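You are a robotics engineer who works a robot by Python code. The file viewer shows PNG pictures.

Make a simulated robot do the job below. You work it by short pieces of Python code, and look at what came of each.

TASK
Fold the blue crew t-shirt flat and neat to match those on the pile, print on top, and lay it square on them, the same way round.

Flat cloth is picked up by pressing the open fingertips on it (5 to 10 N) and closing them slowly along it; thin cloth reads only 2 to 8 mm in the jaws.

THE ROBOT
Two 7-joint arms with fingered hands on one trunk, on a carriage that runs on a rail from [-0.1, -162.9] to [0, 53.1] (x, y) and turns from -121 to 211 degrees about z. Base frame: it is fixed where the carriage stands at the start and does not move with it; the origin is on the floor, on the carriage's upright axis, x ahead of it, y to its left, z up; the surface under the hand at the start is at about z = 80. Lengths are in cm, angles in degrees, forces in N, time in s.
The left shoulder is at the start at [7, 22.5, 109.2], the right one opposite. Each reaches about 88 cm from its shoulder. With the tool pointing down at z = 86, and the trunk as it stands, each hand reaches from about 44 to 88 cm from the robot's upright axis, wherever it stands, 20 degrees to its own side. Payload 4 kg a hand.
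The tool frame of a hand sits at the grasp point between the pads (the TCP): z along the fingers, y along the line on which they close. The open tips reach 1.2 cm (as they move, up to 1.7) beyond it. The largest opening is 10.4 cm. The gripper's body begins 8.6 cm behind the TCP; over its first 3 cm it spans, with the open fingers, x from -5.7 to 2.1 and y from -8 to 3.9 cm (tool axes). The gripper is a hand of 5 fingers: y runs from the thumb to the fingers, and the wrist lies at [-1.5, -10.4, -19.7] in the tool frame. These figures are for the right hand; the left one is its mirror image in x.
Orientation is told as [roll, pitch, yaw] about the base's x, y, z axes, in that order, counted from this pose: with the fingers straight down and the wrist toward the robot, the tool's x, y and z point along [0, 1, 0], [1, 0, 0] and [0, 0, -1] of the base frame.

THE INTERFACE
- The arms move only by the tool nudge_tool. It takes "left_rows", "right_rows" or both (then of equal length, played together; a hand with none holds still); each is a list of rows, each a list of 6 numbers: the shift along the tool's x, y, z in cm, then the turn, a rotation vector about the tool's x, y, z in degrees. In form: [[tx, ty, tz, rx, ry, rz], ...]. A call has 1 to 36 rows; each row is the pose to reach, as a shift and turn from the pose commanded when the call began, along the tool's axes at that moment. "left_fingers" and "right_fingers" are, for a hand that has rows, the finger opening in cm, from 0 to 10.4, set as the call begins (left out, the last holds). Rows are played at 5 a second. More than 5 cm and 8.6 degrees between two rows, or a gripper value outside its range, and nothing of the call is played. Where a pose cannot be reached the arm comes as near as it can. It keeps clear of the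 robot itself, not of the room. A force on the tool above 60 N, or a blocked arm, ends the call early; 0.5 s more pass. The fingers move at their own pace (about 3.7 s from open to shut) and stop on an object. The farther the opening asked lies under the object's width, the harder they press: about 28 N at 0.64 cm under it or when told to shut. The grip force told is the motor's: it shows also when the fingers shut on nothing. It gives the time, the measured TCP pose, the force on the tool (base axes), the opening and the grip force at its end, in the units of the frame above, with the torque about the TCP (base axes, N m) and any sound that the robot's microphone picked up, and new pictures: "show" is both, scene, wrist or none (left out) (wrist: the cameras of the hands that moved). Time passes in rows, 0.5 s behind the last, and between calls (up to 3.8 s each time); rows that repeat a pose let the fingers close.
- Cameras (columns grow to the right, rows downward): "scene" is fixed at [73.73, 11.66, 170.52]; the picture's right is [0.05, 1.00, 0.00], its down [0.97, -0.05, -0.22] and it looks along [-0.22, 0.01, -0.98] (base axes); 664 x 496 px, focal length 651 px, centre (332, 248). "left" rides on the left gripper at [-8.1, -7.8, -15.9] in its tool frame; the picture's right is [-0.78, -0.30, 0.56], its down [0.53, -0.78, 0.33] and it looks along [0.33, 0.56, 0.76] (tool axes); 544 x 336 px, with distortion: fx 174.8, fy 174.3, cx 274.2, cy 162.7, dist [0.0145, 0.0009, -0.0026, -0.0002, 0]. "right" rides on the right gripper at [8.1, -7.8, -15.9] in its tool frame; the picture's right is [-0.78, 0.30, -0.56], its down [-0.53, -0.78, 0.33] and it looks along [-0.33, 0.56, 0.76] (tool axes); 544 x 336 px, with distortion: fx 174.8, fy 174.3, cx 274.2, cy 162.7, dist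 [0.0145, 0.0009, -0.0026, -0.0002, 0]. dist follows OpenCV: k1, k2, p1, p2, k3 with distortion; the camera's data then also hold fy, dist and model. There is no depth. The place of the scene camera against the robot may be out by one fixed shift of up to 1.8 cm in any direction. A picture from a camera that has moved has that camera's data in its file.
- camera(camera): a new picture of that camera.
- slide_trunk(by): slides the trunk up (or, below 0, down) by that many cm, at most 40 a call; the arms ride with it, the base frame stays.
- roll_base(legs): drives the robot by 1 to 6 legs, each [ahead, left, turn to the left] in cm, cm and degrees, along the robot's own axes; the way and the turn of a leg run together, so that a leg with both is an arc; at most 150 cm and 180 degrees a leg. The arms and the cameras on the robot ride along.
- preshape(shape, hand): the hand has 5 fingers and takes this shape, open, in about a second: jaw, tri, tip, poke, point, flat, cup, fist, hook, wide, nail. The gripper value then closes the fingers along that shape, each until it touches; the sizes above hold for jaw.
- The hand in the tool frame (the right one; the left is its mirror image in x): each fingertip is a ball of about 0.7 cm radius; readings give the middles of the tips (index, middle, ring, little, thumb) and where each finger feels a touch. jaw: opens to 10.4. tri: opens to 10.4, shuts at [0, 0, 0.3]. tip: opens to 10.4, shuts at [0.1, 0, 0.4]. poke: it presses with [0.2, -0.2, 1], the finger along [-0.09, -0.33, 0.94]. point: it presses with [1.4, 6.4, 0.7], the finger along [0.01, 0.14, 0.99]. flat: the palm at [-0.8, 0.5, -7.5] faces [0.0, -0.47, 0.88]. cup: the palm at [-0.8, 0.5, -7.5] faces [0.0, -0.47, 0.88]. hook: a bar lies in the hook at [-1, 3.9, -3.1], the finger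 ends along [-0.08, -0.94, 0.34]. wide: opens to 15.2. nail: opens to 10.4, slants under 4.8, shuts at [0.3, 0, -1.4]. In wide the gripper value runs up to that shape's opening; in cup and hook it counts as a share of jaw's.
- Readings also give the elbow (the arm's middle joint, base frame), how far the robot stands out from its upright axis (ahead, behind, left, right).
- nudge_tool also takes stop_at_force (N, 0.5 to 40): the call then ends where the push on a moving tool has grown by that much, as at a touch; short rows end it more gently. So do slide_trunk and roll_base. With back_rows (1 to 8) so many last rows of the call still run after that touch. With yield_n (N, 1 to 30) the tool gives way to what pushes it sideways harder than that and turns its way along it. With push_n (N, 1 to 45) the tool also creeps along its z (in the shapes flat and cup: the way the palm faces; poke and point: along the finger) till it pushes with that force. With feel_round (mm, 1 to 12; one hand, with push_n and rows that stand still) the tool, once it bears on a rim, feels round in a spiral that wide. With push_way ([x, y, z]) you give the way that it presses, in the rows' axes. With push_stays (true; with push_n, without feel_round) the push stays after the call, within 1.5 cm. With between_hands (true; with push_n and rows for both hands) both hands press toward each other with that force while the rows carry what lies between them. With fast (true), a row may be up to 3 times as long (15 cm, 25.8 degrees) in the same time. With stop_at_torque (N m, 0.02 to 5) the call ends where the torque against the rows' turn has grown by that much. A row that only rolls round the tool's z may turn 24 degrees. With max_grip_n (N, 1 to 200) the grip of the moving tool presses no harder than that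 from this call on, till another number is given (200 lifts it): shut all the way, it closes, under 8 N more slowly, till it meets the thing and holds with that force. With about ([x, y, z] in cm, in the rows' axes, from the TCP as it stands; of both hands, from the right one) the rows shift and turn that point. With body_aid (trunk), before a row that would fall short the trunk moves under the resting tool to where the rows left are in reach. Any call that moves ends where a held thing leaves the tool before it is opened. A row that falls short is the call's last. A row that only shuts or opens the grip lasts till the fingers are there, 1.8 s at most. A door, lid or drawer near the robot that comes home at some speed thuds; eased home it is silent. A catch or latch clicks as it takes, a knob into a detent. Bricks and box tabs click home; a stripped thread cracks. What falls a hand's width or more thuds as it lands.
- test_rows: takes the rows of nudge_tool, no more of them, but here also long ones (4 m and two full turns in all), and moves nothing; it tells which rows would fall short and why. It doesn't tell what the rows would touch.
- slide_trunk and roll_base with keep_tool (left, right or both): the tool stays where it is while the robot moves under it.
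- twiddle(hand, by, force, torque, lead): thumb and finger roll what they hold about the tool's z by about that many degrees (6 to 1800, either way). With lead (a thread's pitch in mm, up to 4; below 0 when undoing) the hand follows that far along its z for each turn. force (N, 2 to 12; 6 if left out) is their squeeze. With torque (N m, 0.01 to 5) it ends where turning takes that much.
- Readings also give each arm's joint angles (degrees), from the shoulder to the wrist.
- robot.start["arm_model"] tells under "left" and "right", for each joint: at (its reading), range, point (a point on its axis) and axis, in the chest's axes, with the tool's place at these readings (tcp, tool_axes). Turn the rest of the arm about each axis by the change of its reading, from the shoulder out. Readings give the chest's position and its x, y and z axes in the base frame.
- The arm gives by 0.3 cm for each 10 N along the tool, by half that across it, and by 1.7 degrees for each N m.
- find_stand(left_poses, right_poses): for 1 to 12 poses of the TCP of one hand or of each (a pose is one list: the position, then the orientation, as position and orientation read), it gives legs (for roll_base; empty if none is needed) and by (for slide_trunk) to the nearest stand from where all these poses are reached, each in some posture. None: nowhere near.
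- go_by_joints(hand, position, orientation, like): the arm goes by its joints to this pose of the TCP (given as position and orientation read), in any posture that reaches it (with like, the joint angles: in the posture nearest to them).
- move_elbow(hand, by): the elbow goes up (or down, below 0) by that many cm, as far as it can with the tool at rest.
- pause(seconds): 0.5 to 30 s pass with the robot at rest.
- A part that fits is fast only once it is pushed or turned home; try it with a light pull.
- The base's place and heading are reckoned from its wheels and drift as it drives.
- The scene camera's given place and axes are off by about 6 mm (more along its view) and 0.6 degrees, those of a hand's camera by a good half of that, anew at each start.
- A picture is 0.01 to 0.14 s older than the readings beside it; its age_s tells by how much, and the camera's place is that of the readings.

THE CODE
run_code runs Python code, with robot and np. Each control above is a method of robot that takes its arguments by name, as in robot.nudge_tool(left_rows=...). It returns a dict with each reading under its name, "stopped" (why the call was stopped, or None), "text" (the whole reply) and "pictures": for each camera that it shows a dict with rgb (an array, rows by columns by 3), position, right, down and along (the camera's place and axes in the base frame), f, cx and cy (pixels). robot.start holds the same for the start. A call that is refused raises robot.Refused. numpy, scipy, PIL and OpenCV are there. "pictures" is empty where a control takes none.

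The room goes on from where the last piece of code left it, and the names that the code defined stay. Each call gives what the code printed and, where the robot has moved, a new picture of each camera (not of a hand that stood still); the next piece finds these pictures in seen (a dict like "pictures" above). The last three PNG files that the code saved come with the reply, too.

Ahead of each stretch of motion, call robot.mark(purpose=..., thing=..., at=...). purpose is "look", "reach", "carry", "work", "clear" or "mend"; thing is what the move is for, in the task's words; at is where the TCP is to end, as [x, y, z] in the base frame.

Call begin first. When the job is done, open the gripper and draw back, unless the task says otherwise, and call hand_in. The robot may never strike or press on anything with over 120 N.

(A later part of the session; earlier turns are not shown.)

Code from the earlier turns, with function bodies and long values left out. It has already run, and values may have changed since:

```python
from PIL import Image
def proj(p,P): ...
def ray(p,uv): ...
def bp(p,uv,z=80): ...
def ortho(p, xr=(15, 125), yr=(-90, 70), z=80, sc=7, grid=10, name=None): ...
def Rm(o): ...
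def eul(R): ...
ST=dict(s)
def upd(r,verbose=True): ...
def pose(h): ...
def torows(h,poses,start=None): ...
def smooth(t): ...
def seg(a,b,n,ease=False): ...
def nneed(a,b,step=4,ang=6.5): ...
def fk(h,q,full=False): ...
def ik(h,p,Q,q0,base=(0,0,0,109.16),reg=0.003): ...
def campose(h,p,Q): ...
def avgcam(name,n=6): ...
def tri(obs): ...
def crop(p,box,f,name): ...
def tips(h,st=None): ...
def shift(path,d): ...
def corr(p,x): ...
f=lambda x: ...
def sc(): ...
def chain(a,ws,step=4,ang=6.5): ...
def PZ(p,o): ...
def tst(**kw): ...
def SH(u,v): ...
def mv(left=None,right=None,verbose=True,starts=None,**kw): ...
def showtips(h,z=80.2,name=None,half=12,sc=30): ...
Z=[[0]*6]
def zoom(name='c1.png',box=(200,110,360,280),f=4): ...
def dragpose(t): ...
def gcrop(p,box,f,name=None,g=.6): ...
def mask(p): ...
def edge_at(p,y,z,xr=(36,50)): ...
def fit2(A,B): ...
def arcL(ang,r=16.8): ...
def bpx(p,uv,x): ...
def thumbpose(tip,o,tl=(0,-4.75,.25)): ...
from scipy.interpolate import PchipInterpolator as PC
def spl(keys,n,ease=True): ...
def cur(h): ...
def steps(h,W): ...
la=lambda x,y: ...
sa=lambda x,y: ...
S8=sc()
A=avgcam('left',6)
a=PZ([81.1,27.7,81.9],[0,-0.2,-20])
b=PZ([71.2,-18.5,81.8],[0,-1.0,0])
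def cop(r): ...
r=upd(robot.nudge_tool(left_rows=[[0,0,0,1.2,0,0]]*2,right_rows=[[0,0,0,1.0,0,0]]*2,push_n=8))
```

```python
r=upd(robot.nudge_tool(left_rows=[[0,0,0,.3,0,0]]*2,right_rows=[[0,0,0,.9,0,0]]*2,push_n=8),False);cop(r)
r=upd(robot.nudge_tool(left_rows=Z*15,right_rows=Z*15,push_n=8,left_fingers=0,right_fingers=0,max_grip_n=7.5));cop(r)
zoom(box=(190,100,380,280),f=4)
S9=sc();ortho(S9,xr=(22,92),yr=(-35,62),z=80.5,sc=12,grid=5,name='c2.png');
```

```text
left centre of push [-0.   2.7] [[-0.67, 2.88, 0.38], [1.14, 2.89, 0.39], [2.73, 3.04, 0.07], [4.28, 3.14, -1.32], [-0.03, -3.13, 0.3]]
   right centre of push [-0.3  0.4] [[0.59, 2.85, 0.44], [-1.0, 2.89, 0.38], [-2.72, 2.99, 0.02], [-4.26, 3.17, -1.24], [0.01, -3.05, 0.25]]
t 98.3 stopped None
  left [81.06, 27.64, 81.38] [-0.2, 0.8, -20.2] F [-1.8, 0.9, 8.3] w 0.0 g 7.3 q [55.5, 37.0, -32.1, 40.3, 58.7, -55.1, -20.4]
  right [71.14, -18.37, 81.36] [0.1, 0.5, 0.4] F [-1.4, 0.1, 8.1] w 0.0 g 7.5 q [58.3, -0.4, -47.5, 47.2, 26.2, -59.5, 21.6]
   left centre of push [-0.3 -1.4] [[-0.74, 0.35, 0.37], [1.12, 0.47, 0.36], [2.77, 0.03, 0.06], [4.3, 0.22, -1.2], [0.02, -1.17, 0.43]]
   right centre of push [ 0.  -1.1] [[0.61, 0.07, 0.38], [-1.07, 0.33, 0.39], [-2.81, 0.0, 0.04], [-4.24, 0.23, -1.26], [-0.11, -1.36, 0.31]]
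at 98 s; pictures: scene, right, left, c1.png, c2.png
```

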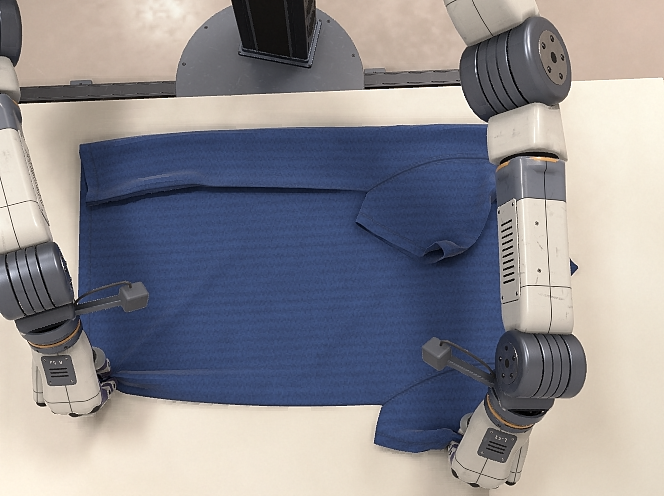

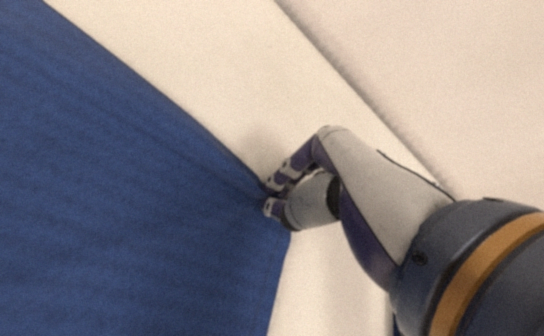

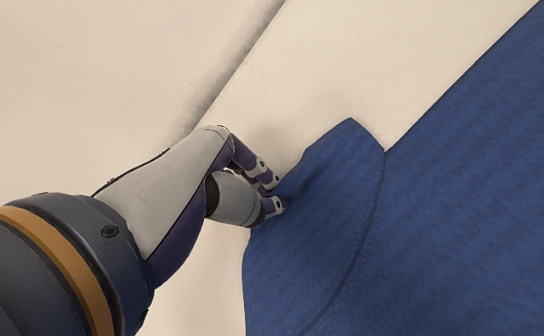

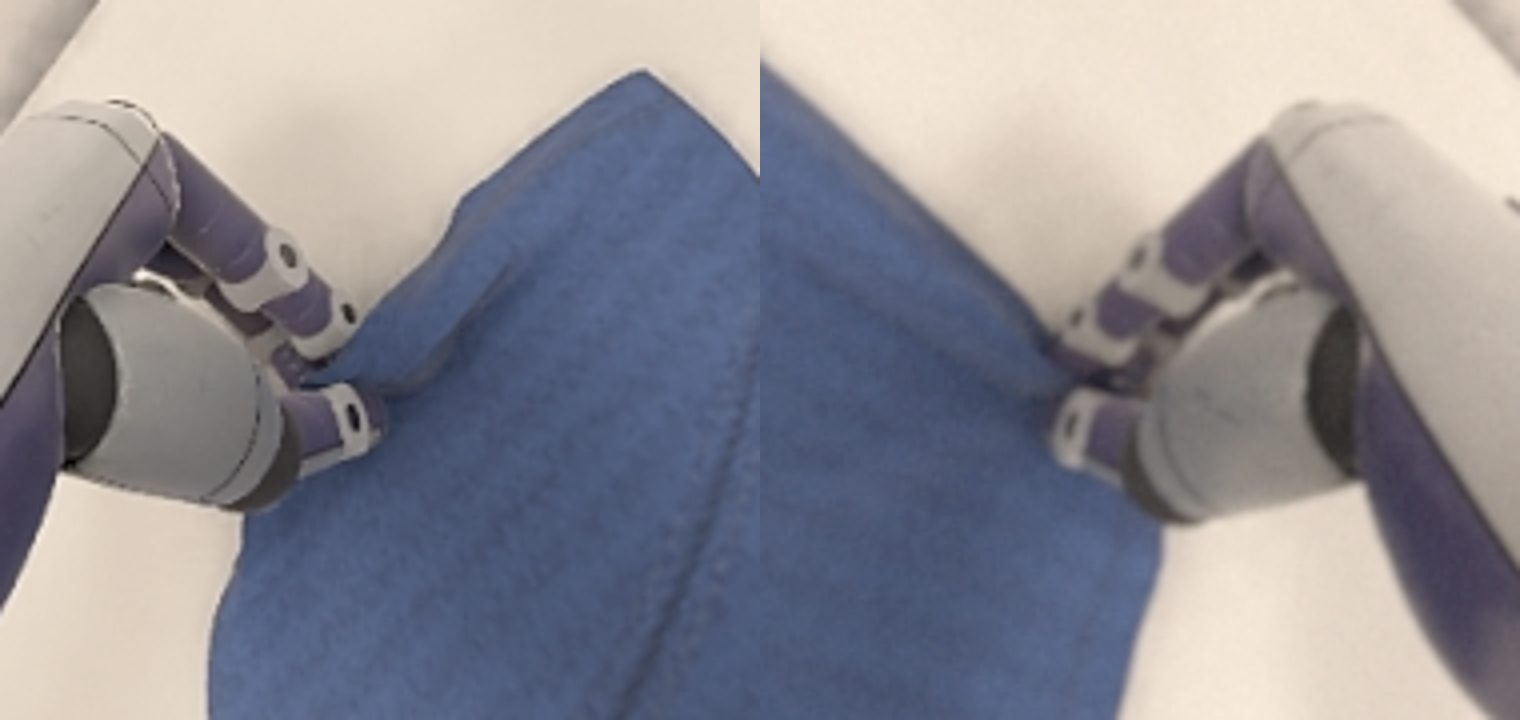

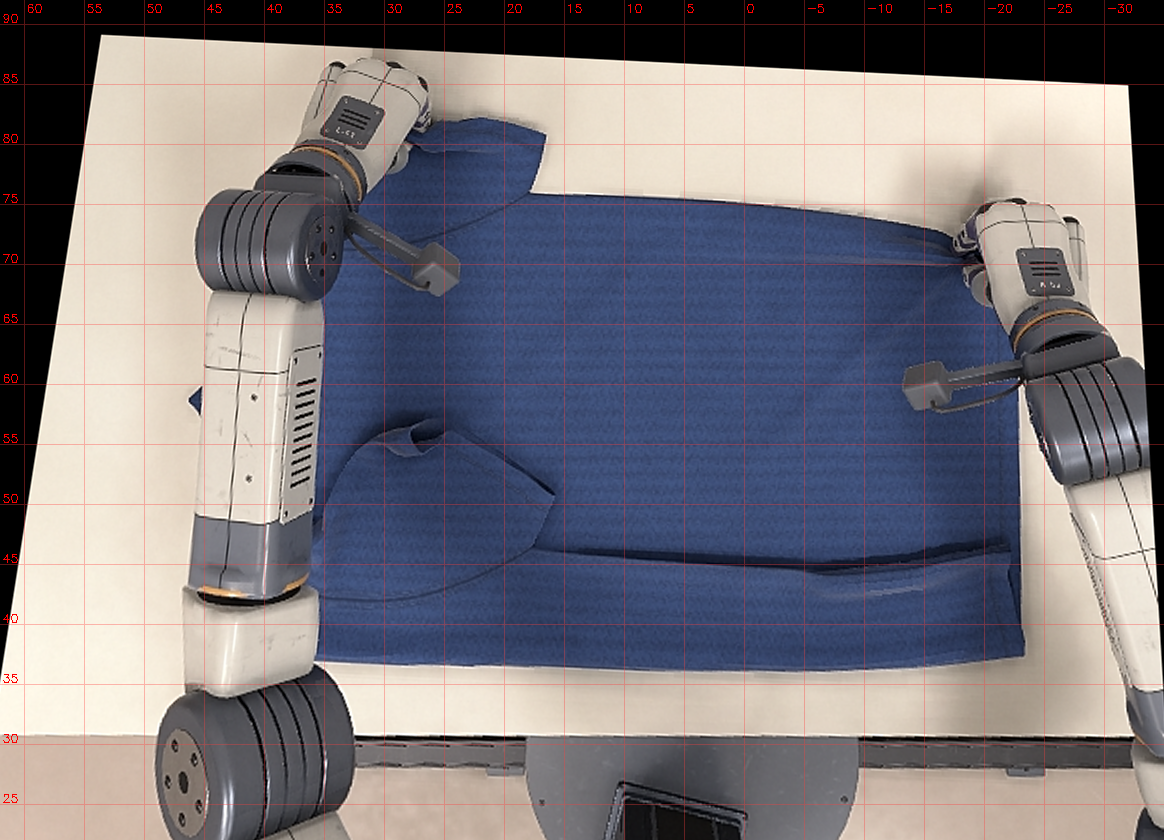

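```python
KL=[(0,*cur('left')),(.12,[80.9,27.7,84.0],[0,-1,-19]),(.4,[78,27.8,89.5],[0,-5,-13]),(.72,[72,27.9,94.3],[0,-11,-6]),(1,[64.5,28,95.8],[0,-16,0])]
KR=[(0,*cur('right')),(.15,[71,-18.4,82.6],[0,-1,0]),(.45,[69.8,-18.5,84.4],[0,-6,0]),(.75,[67.5,-18.6,85.9],[0,-12,0]),(1,[65,-18.6,86.4],[0,-17,0])]
WL,WR=spl(KL,12),spl(KR,12)
print(steps('left',WL),tst(left=WL+[PZ([56,28,92],[0,-24,10]),PZ([50.8,28,83.6],[0,-30,18])],right=WR+[PZ([62,-18.6,85],[0,-24,0]),PZ([60.5,-18.6,83],[0,-30,0])]))
robot.mark(purpose='work',thing='blue t-shirt, far side folded in',at=[50.8,28,83.6])
r=mv(WL,WR,max_grip_n=12)
print(r['left_fingertips'],r['right_fingertips'])
zoom(box=(170,80,400,290),f=3)
```

```text
(np.float64(2.5), np.float64(2.9)) every row is in reach
t 101.2 stopped None
  left [64.59, 27.91, 95.27] [0.3, -15.7, 0.1] F [0.4, -0.1, -0.1] w 0.0 g 12.5 q [16.2, 71.3, -14.9, 116.0, 35.9, -62.6, 50.6]
  right [65.14, -18.69, 85.74] [0.0, -16.8, -0.3] F [-0.2, -0.1, 0.0] w 0.0 g 11.9 q [43.1, 13.8, -47.4, 86.8, 10.3, -61.9, 36.4]
[[-0.6, 0.2, 0.35], [1.12, 0.47, 0.36], [2.73, -0.15, -0.04], [4.3, 0.22, -1.2], [0.09, -1.11, 0.4]] [[0.7, 0.02, 0.34], [-1.12, 0.18, 0.31], [-2.81, 0.0, 0.04], [-4.24, 0.23, -1.26], [-0.07, -1.24, 0.3]]
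at 102 s; pictures: scene, right, left, c1.png
```

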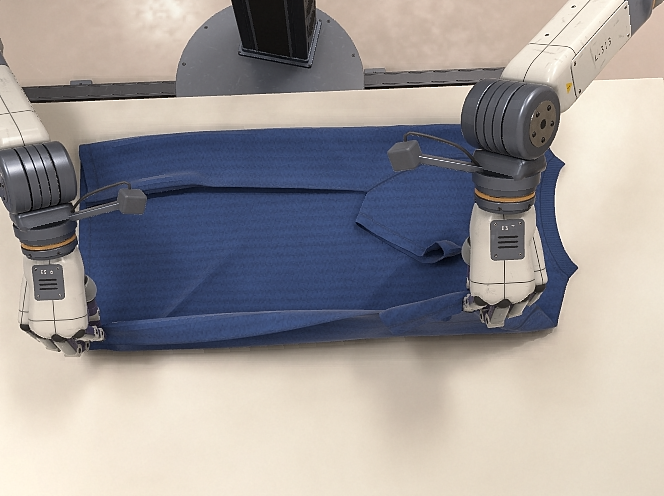

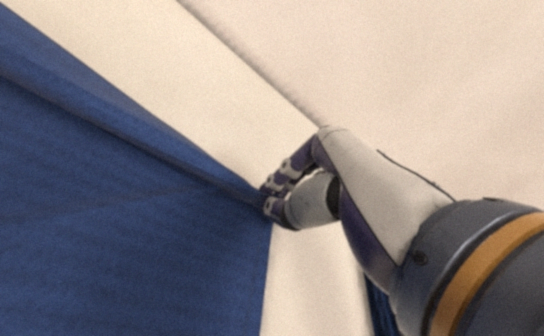

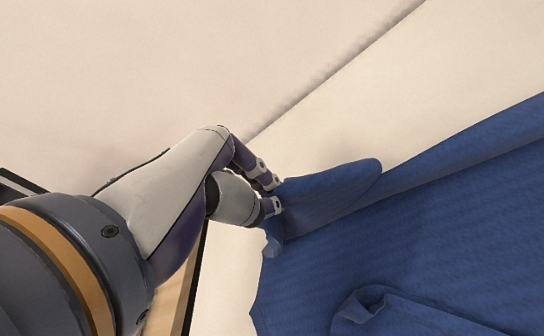

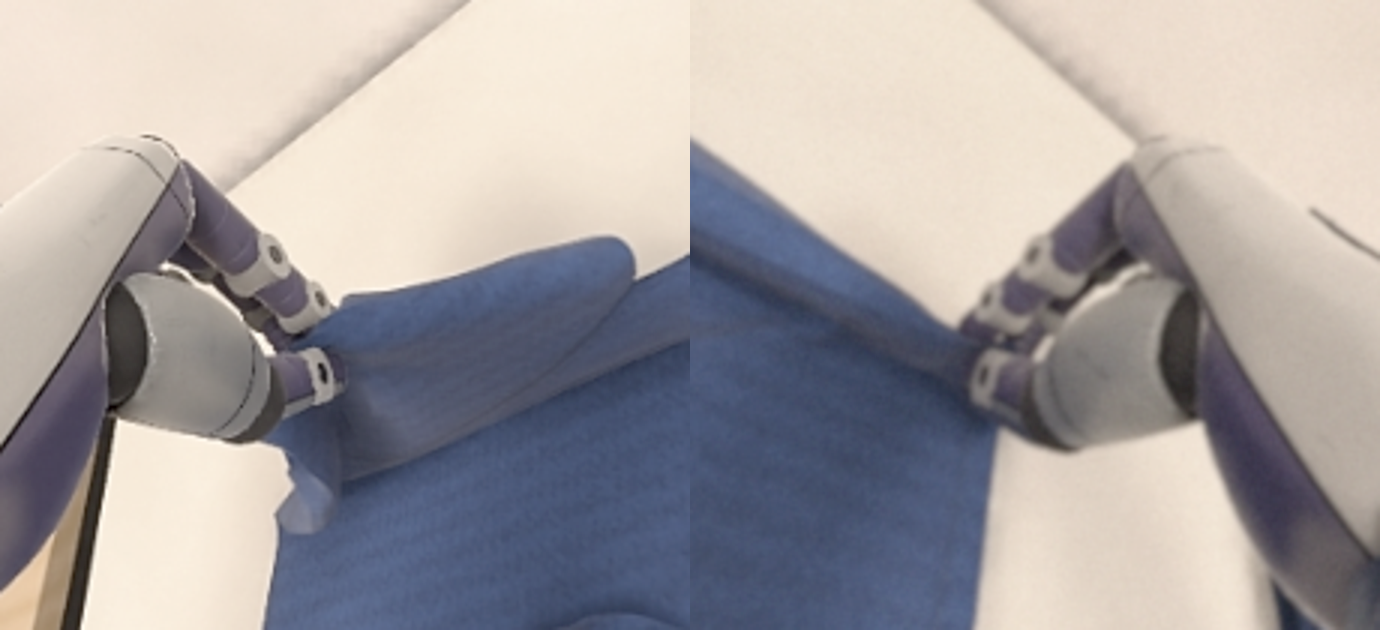

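```python
KL=[(0,*cur('left')),(.35,[58.5,28,93.8],[0,-21,6]),(.7,[53.3,28,89],[0,-26,12]),(1,[50.9,28,84.0],[0,-28,16])]
KR=[(0,*cur('right')),(.35,[63.3,-18.8,85.6],[0,-21,0]),(.7,[61.5,-18.9,84.4],[0,-26,0]),(1,[60.5,-19,83.0],[0,-28,0])]
WL,WR=spl(KL,11),spl(KR,11)
print(steps('left',WL),tst(left=WL,right=WR))
r=mv(WL,WR)
zoom(box=(170,80,400,290),f=3)
S9=sc();ortho(S9,xr=(22,92),yr=(-35,62),z=80.8,sc=12,grid=5,name='c2.png');
```

```text
(np.float64(2.3), np.float64(2.6)) every row is in reach
t 105.7 stopped None
  left [50.94, 28.04, 83.99] [0.0, -27.8, 16.0] F [0.4, -0.1, 0.1] w 0.0 g 12.0 q [-26.3, 59.7, -8.8, 134.4, -20.6, -71.4, 86.4]
  right [60.44, -18.92, 83.04] [0.2, -27.7, 0.0] F [0.2, 0.2, 0.0] w 0.0 g 12.4 q [30.0, 19.9, -47.8, 98.3, -5.6, -51.7, 45.4]
at 106 s; pictures: scene, right, left, c1.png, c2.png
```

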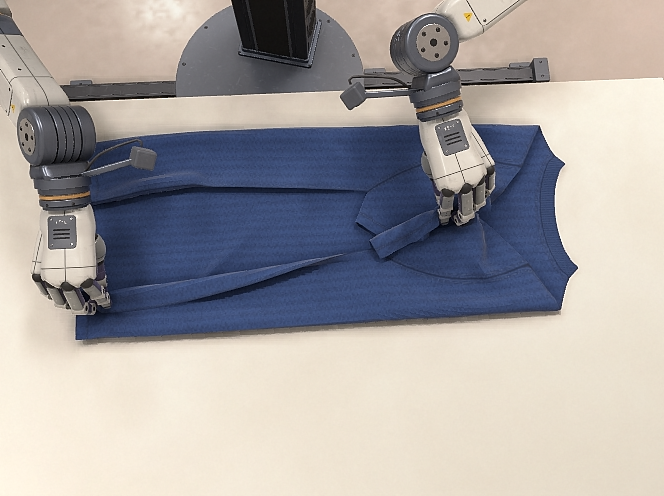

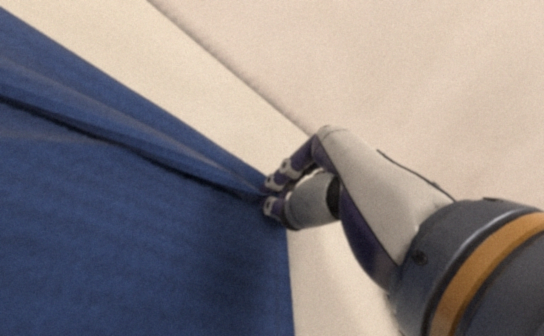

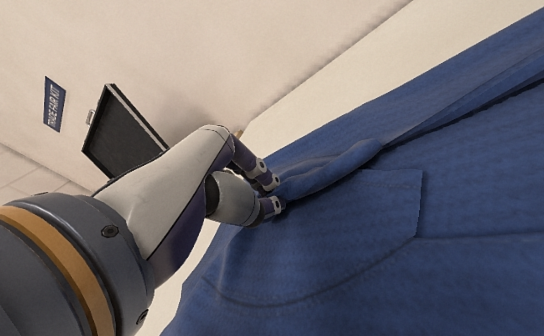

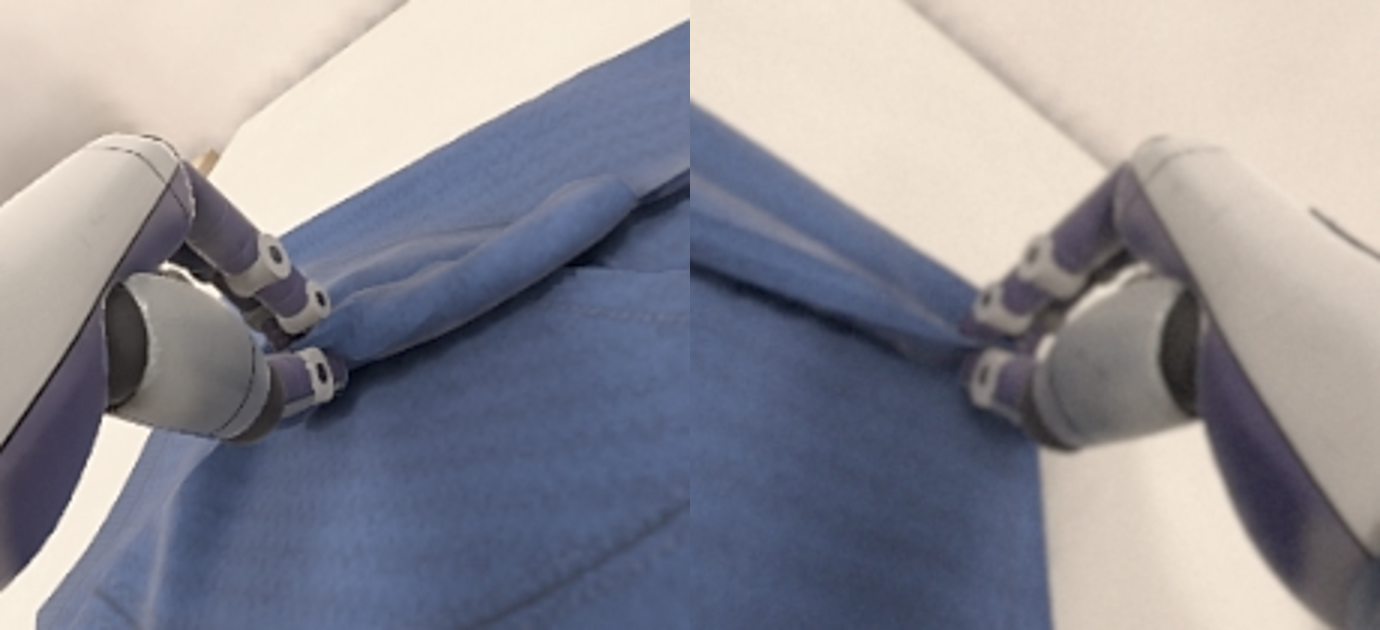

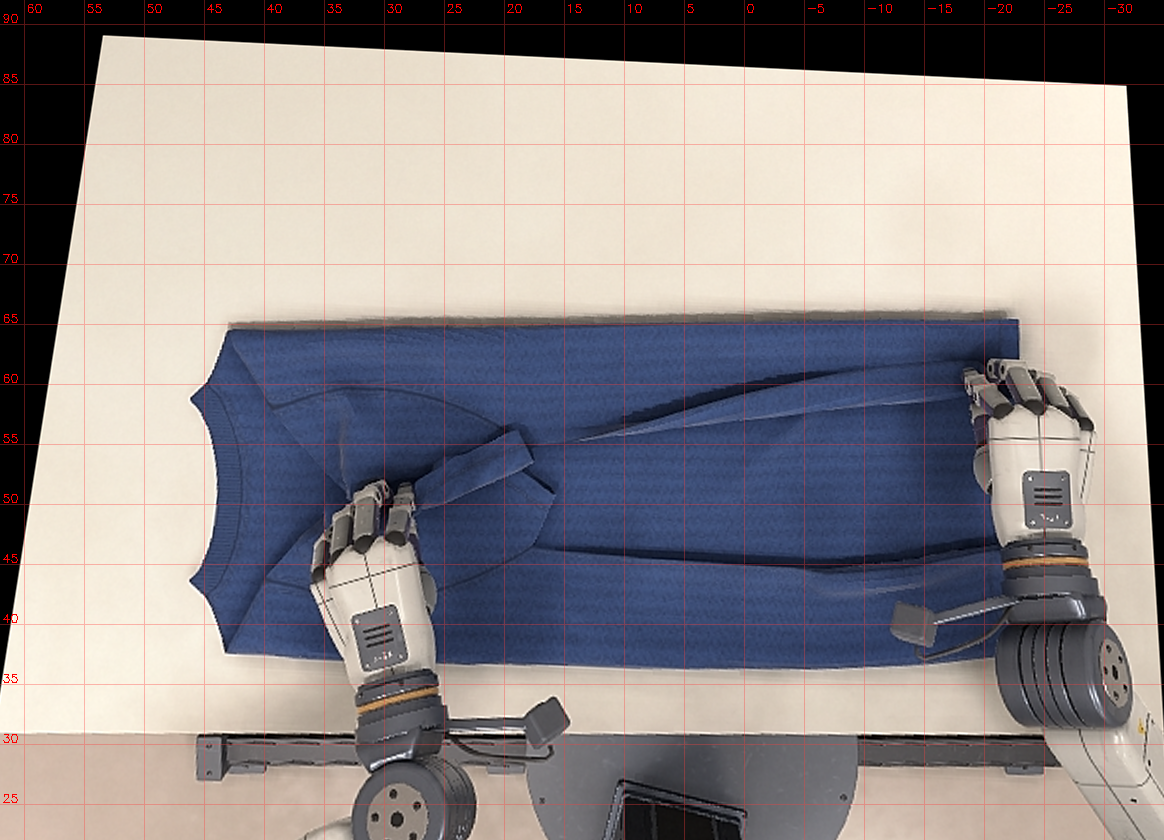

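```python
a=PZ([50.9,28,84.0],[0,-22,16]);b=PZ([59.1,-19.1,82.8],[0,-22,0])
r=mv(seg(pose('left'),a,3),seg(pose('right'),b,3),verbose=False)
robot.mark(purpose='clear',thing='blue t-shirt, far flap let go',at=[51.5,28,84.3])
a2=PZ([51.3,28.1,84.2],[0,-10,16]);b2=PZ([59.3,-19.1,83.1],[0,-10,0])
r=mv([a]+seg(a,a2,5),[b]+seg(b,b2,5),left_fingers=3,right_fingers=3)
zoom(box=(170,80,400,290),f=3)
S9=sc();ortho(S9,xr=(28,72),yr=(-32,52),z=80.8,sc=14,grid=5,name='c2.png');
```

```text
t 108.5 stopped None
  left [51.25, 28.0, 84.21] [-0.1, -10.1, 16.1] F [-0.1, 0.2, 0.1] w 2.91 g 0.1 q [-17.5, 67.3, -5.4, 132.9, 12.1, -75.1, 78.3]
  right [59.32, -19.13, 83.09] [0.0, -10.0, 0.0] F [-0.1, 0.5, 0.1] w 3.01 g 0.0 q [38.6, 18.2, -47.9, 95.4, 13.9, -69.2, 36.7]
at 109 s; pictures: scene, right, left, c1.png, c2.png
```

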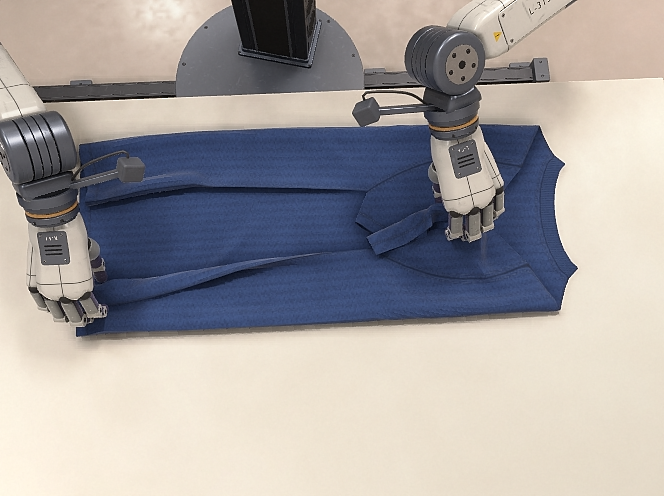

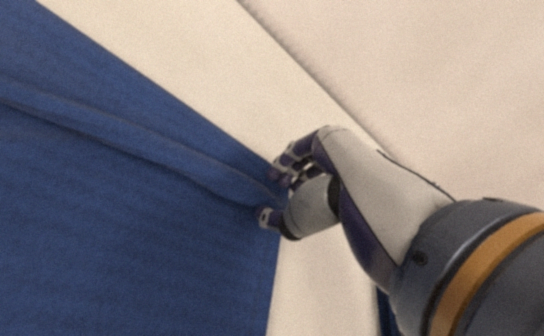

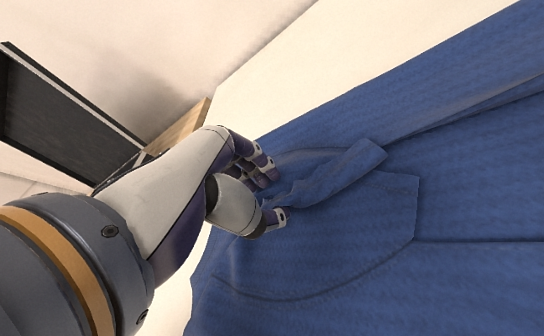

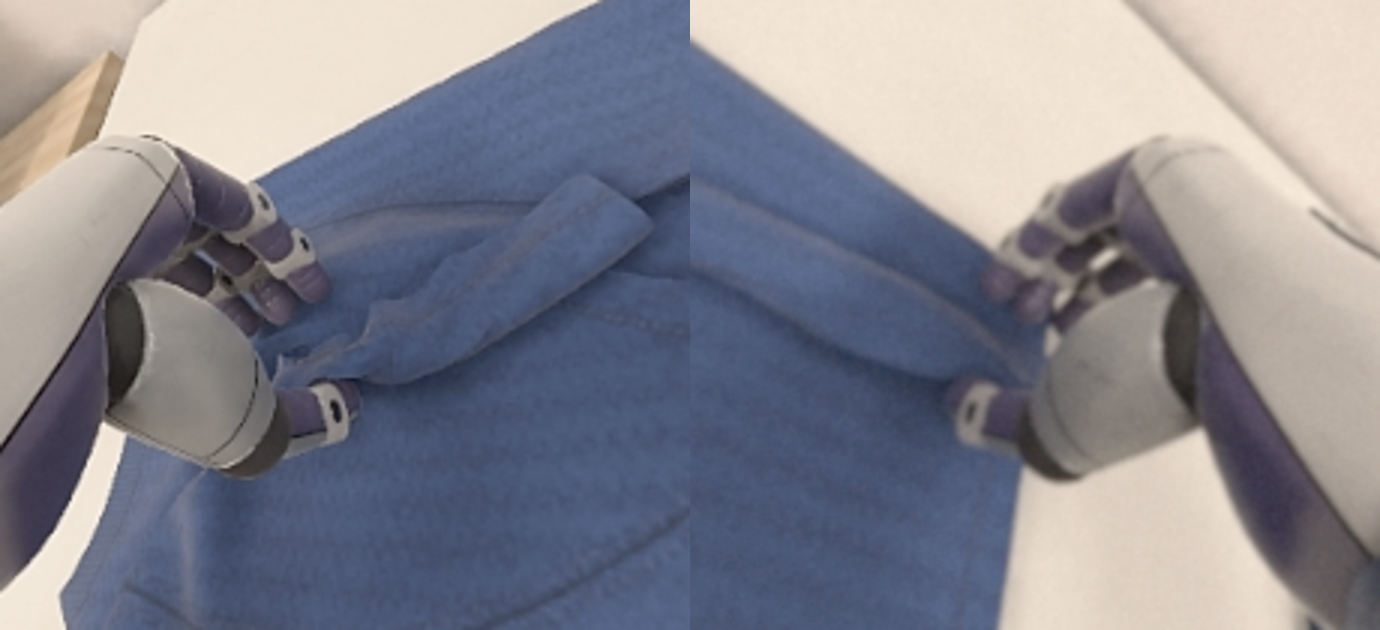

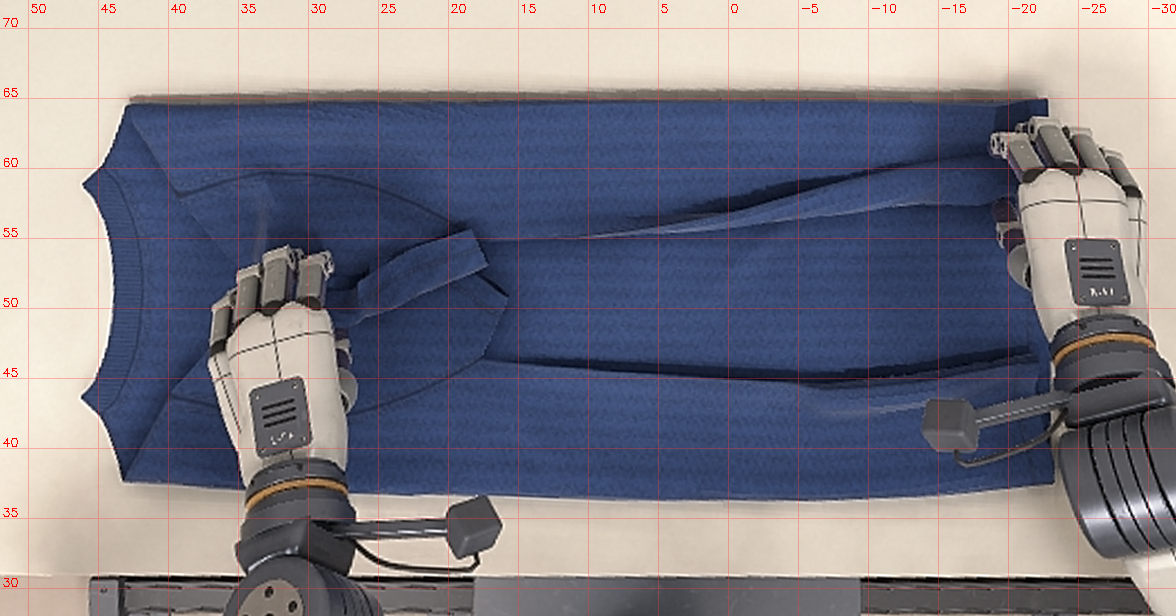

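```python
A=avgcam('left',6);B=avgcam('right',6)
gcrop(A,(240,110,440,260),6,'c1.png');gcrop(S9,(350,170,480,290),8,'c3.png');gcrop(B,(60,60,320,260),4,'c2.png')
print(tips('left').round(1),tips('right').round(1))
```

```text
[[53.5 28.1 84.1]
 [53.1 29.7 84.2]
 [52.6 31.1 84.7]
 [52.1 32.8 85.8]
 [49.1 27.3 83.5]] [[ 61.5 -18.5  83. ]
 [ 61.6 -20.2  83. ]
 [ 61.6 -22.   83.5]
 [ 61.4 -23.3  84.7]
 [ 57.1 -19.1  82.5]]
at 109 s; pictures: c1.png, c3.png, c2.png
```

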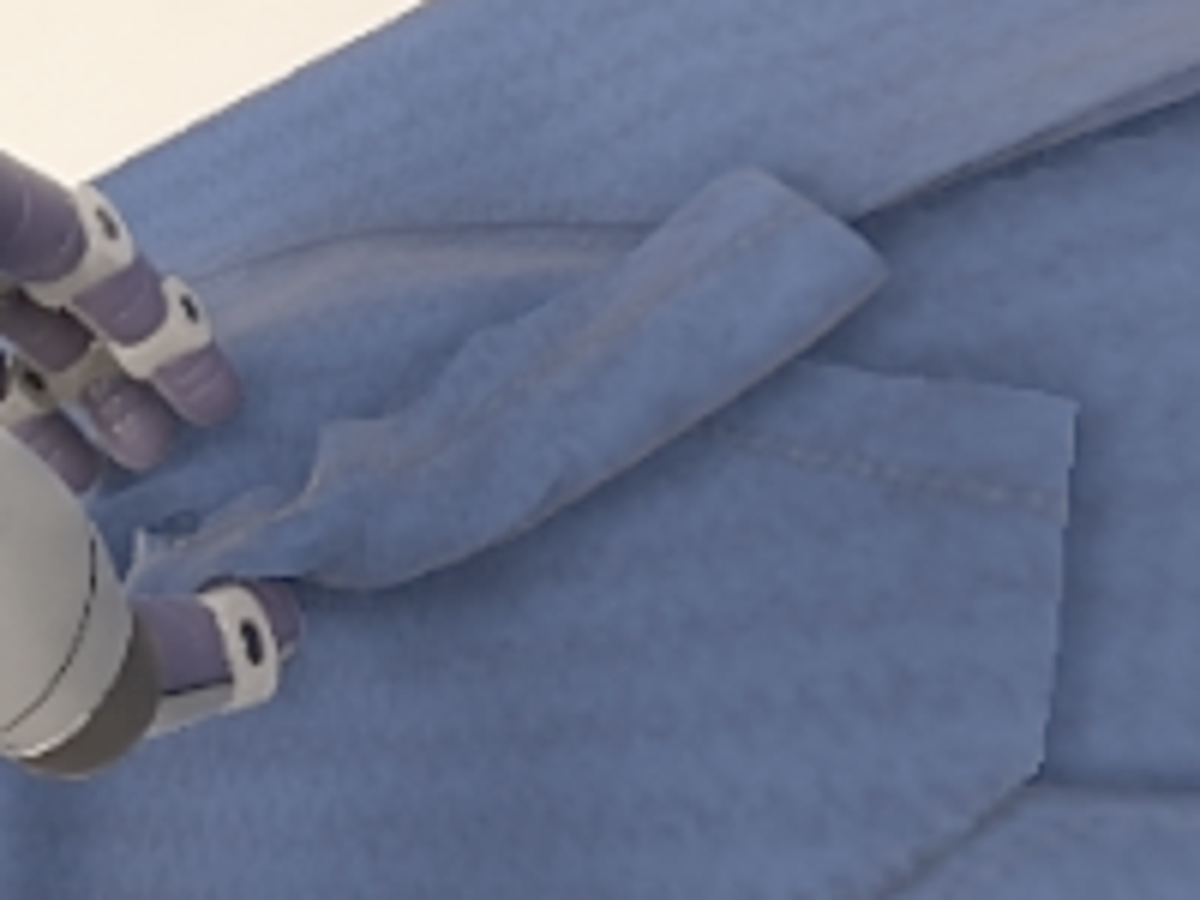

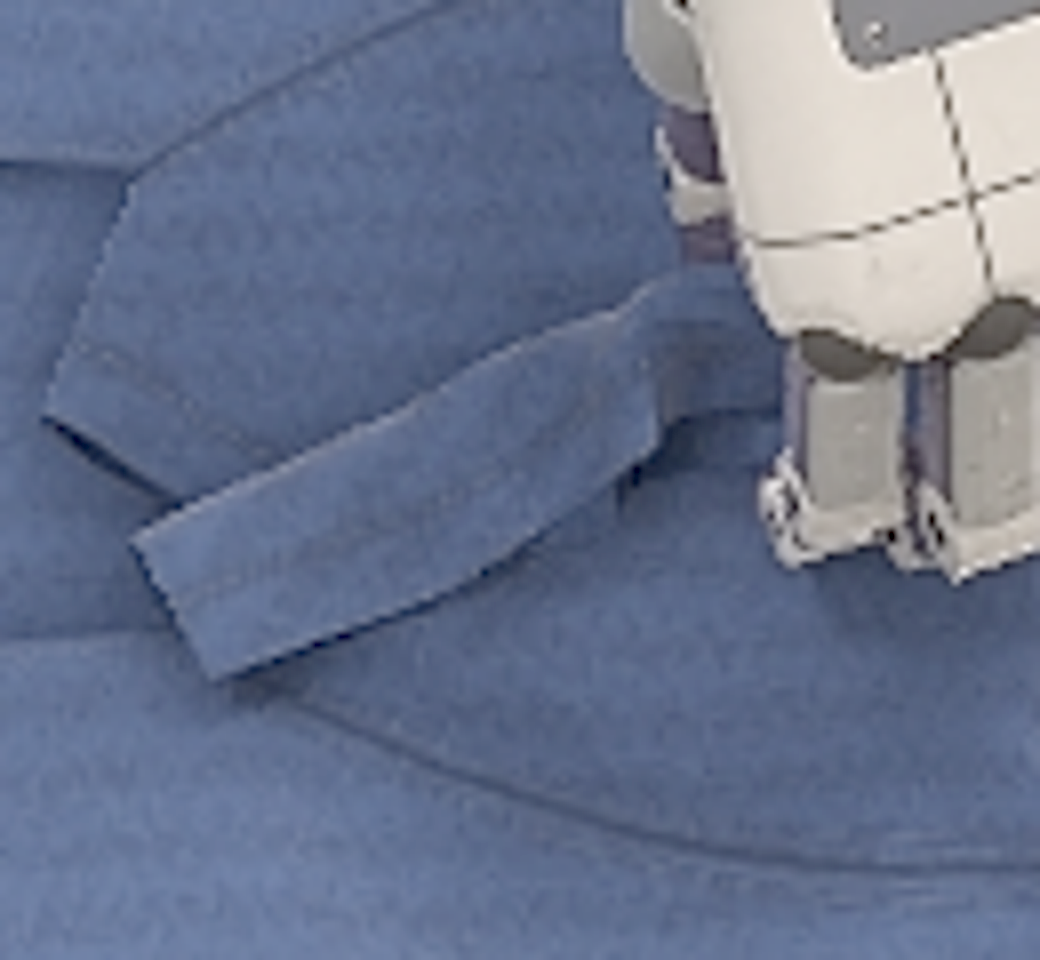

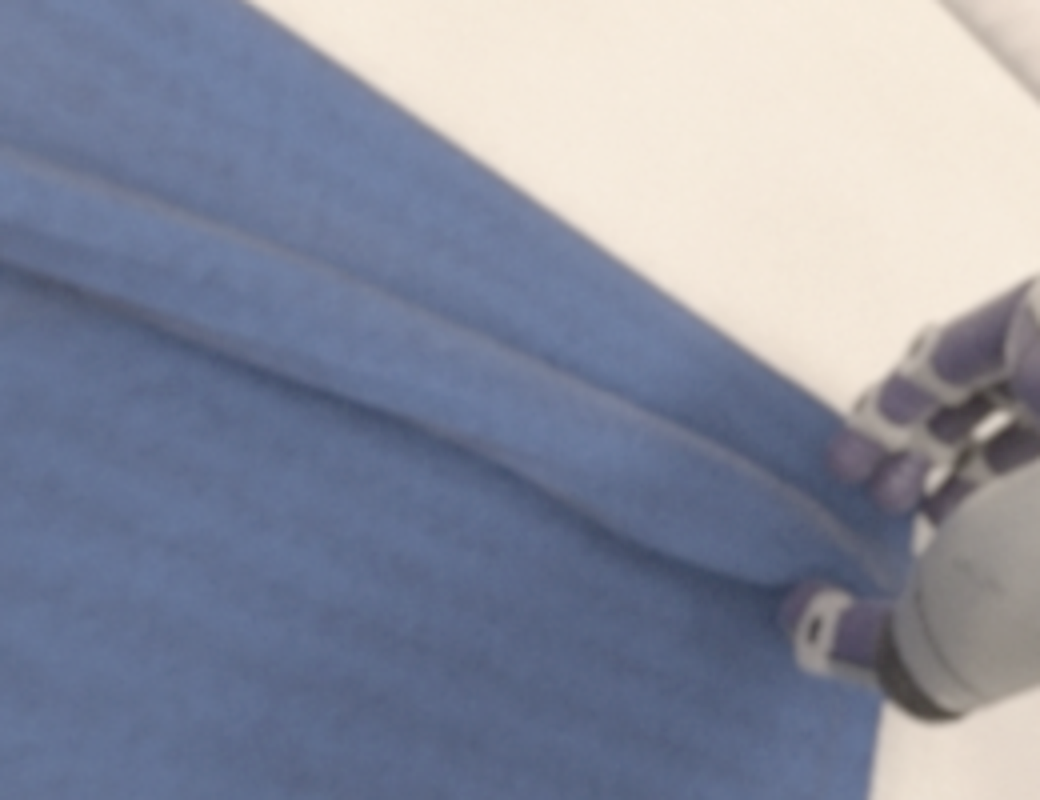

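```python
sa=lambda x,y:(350+x/8-.45,170+y/8-.45)
for n,p1,p2 in(('cuff corner',(752,168),(218,682)),('apex lo',(888,270),(130,540)),('edge mid',(322,428),(655,445)),('near cuff corner',(1078,402),(42,415)),('near armpit',(1042,772),(135,178))):
    print(n,tri([(A,la(*p1)),(S9,sa(*p2))]))
rb=lambda x,y:(60+x/4-.4,60+y/4-.4)
for z in(81.5,82,82.5,83):
    print(z,'edge',bp(B,[rb(10,152),rb(330,272),rb(640,412),rb(800,505)],z).round(1)[:,:2].tolist())
    print(z,'scene edge',bp(S9,[(110,305),(150,297),(190,284),(240,270)],z).round(1)[:,:2].tolist())
gcrop(S9,(60,240,330,345),4,'c3.png');
```

```text
cuff corner (array([55.99, 18.28, 82.27]), [array([-0.5,  0.2]), array([-0.4,  0.1])])
apex lo (array([53.38, 16.99, 82.05]), [array([-0.1,  0. ]), array([-0.1,  0. ])])
edge mid (array([52.54, 25.92, 83.89]), [array([ 0.7, -0.4]), array([ 0.5, -0.3])])
near cuff corner (array([50.91, 15.59, 81.38]), [array([-0.9,  0. ]), array([-0.4, -0. ])])
near armpit (array([46.47, 17.56, 80.62]), [array([-0.4, -0. ]), array([-0.2,  0. ])])
81.5 edge [[58.3, -0.7], [59.5, -5.5], [60.6, -12.8], [60.8, -18.1]]
81.5 scene edge [[61.0, -18.1], [60.2, -12.7], [58.7, -7.3], [57.1, -0.5]]
82 edge [[58.0, -1.0], [59.2, -5.6], [60.3, -12.7], [60.4, -17.9]]
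82 scene edge [[61.1, -17.9], [60.3, -12.6], [58.8, -7.2], [57.2, -0.4]]
82.5 edge [[57.7, -1.3], [58.9, -5.8], [59.9, -12.6], [60.0, -17.7]]
82.5 scene edge [[61.2, -17.8], [60.4, -12.4], [58.9, -7.1], [57.3, -0.3]]
83 edge [[57.4, -1.6], [58.5, -6.0], [59.5, -12.6], [59.6, -17.4]]
83 scene edge [[61.3, -17.6], [60.4, -12.3], [58.9, -7.0], [57.4, -0.3]]
at 109 s; pictures: c3.png
```

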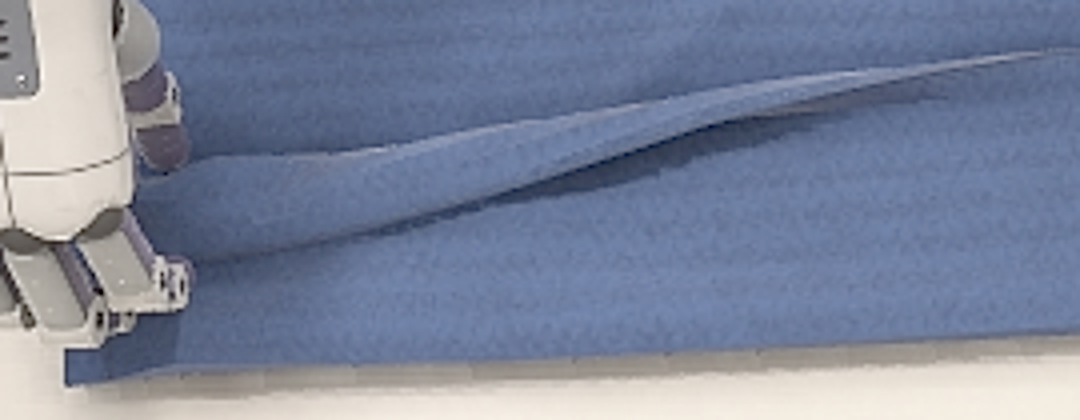

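```python
def fpath(h,keys,n,w0,w1):
    ts=[k[0] for k in keys];X=np.array([list(k[1])+list(k[2]) for k in keys],float);f=PC(ts,X);out=[]
    for i in range(1,n+1):
        x=f(i/n);w=w0+np.sign(w1-w0)*min(abs(w1-w0),.56*i);Q=Rm(x[3:])
        out.append((x[:3]-Q@np.array([.25 if h=='left' else -.25,w/2+.72,.4]),Q))
    return out
fl=tips('left')[:2].mean(0);fr=tips('right')[:2].mean(0)
n=28
WL=fpath('left',[(0,fl,ST['left_orientation']),(.15,[54.6,28.3,84.9],[0,6,18]),(.33,[55,26.8,84.0],[0,20,20]),(.45,[53.3,25.9,83.4],[0,20,20]),(.6,[50,24.6,83.1],[0,20,20]),(.75,[46.5,23.4,82.6],[0,20,20]),(.87,[43.5,22.5,82.6],[0,20,20]),(1,[42,22,86],[0,16,18])],n,3,7)
WR=fpath('right',[(0,fr,ST['right_orientation']),(.12,[62.3,-17,84.6],[0,4,8]),(.3,[62,-7.5,84.4],[0,20,28]),(.38,[61.2,-6,82.4],[0,20,33]),(.5,[57.6,-7.5,82.2],[0,20,35]),(.63,[56.3,-12,82.1],[0,20,35]),(.76,[55.6,-17,82.0],[0,20,35]),(.88,[54.8,-22,82.0],[0,20,35]),(1,[54,-25,85.5],[0,16,30])],n,3,7)
print(steps('left',WL),steps('right',WR),tst(left=WL,right=WR))
```

```text
(np.float64(1.3), np.float64(4.2)) (np.float64(2.0), np.float64(6.0)) left hand would fall short: row 27, 28 (row 27: joint 4 at its end (1 is at the shoulder); short by 0.5 cm and 1.0 degrees; the last pose is in reach with the trunk moved by 5.0 cm; with body_aid the robot looks for a place from which the rows are in reach)
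at 109 s; pictures: scene
```

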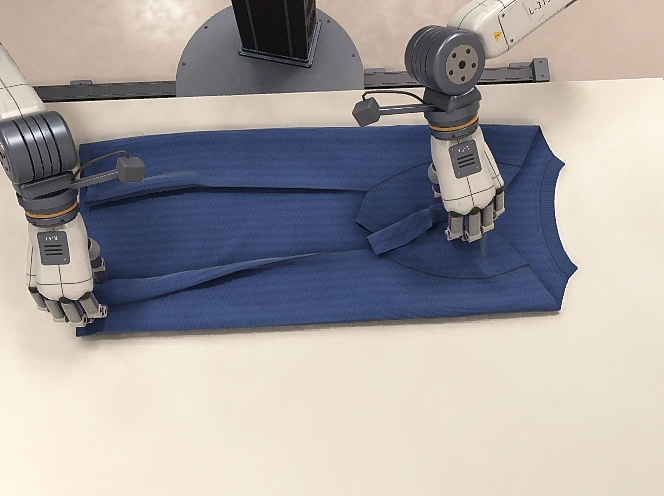

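```python
WL=fpath('left',[(0,fl,ST['left_orientation']),(.15,[54.6,28.3,84.9],[0,6,18]),(.33,[55,26.8,84.0],[0,20,20]),(.45,[53.3,25.9,83.4],[0,20,20]),(.6,[50,24.6,83.1],[0,20,20]),(.75,[46.8,23.6,82.6],[0,22,20]),(.87,[44.5,22.9,82.6],[0,24,20]),(1,[44.3,22.8,85.5],[0,24,18])],n,3,7)
print(tst(left=WL,right=WR))
robot.mark(purpose='work',thing='blue t-shirt, far cuff and side edge brushed flat',at=list(WL[-1][0]))
r=mv(WL,WR,left_fingers=7,right_fingers=7)
S10=sc();ortho(S10,xr=(28,72),yr=(-32,52),z=80.8,sc=14,grid=5,name='c2.png');
```

```text
every row is in reach
t 114.7 stopped None
  left [40.84, 21.47, 87.59] [0.1, 23.9, 18.0] F [-0.2, 0.4, 0.0] w 7.07 g 0.0 q [4.4, 66.4, -11.3, 137.6, 56.0, -100.7, 77.9]
  right [50.44, -26.76, 87.11] [0.0, 16.3, 30.1] F [-0.1, -0.1, 0.1] w 6.98 g 0.0 q [48.1, 28.6, -43.1, 95.7, 53.4, -91.8, -0.1]
at 115 s; pictures: scene, right, left, c2.png
```

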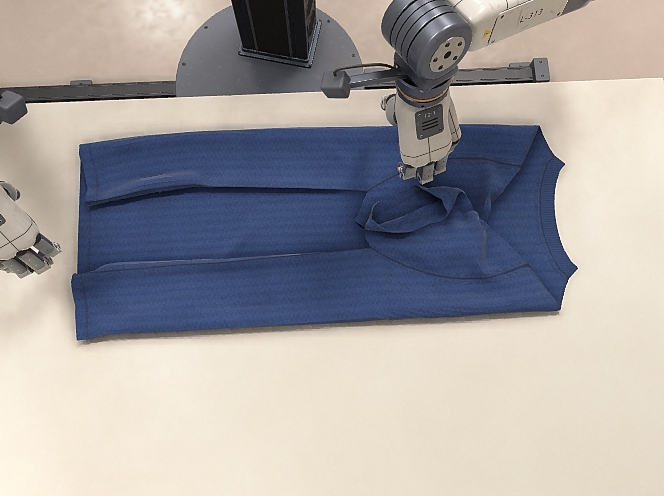

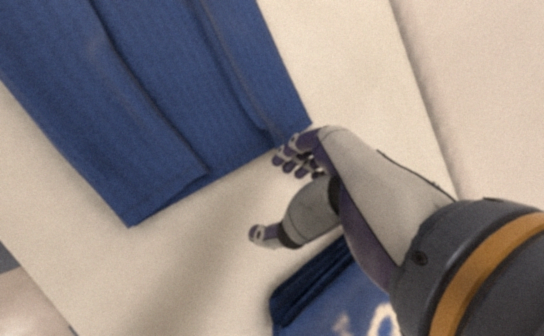

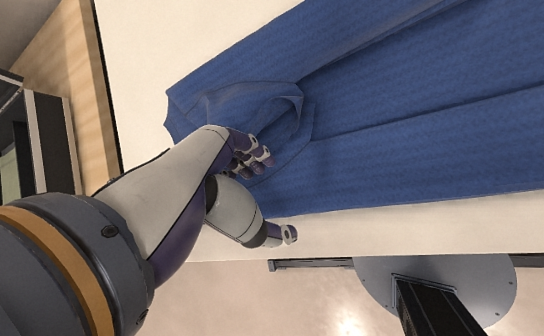

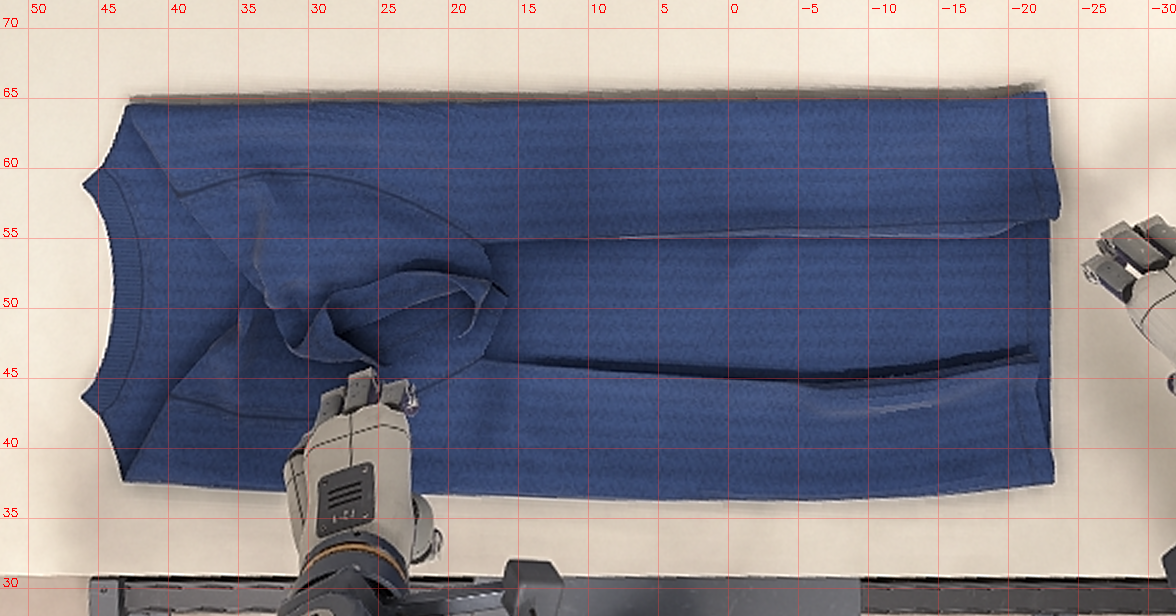

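```python
A=avgcam('left',6)
gcrop(A,(180,50,340,200),7,'c1.png');gcrop(S10,(340,160,500,290),7,'c3.png');
```

```text
at 115 s; pictures: c1.png, c3.png
```

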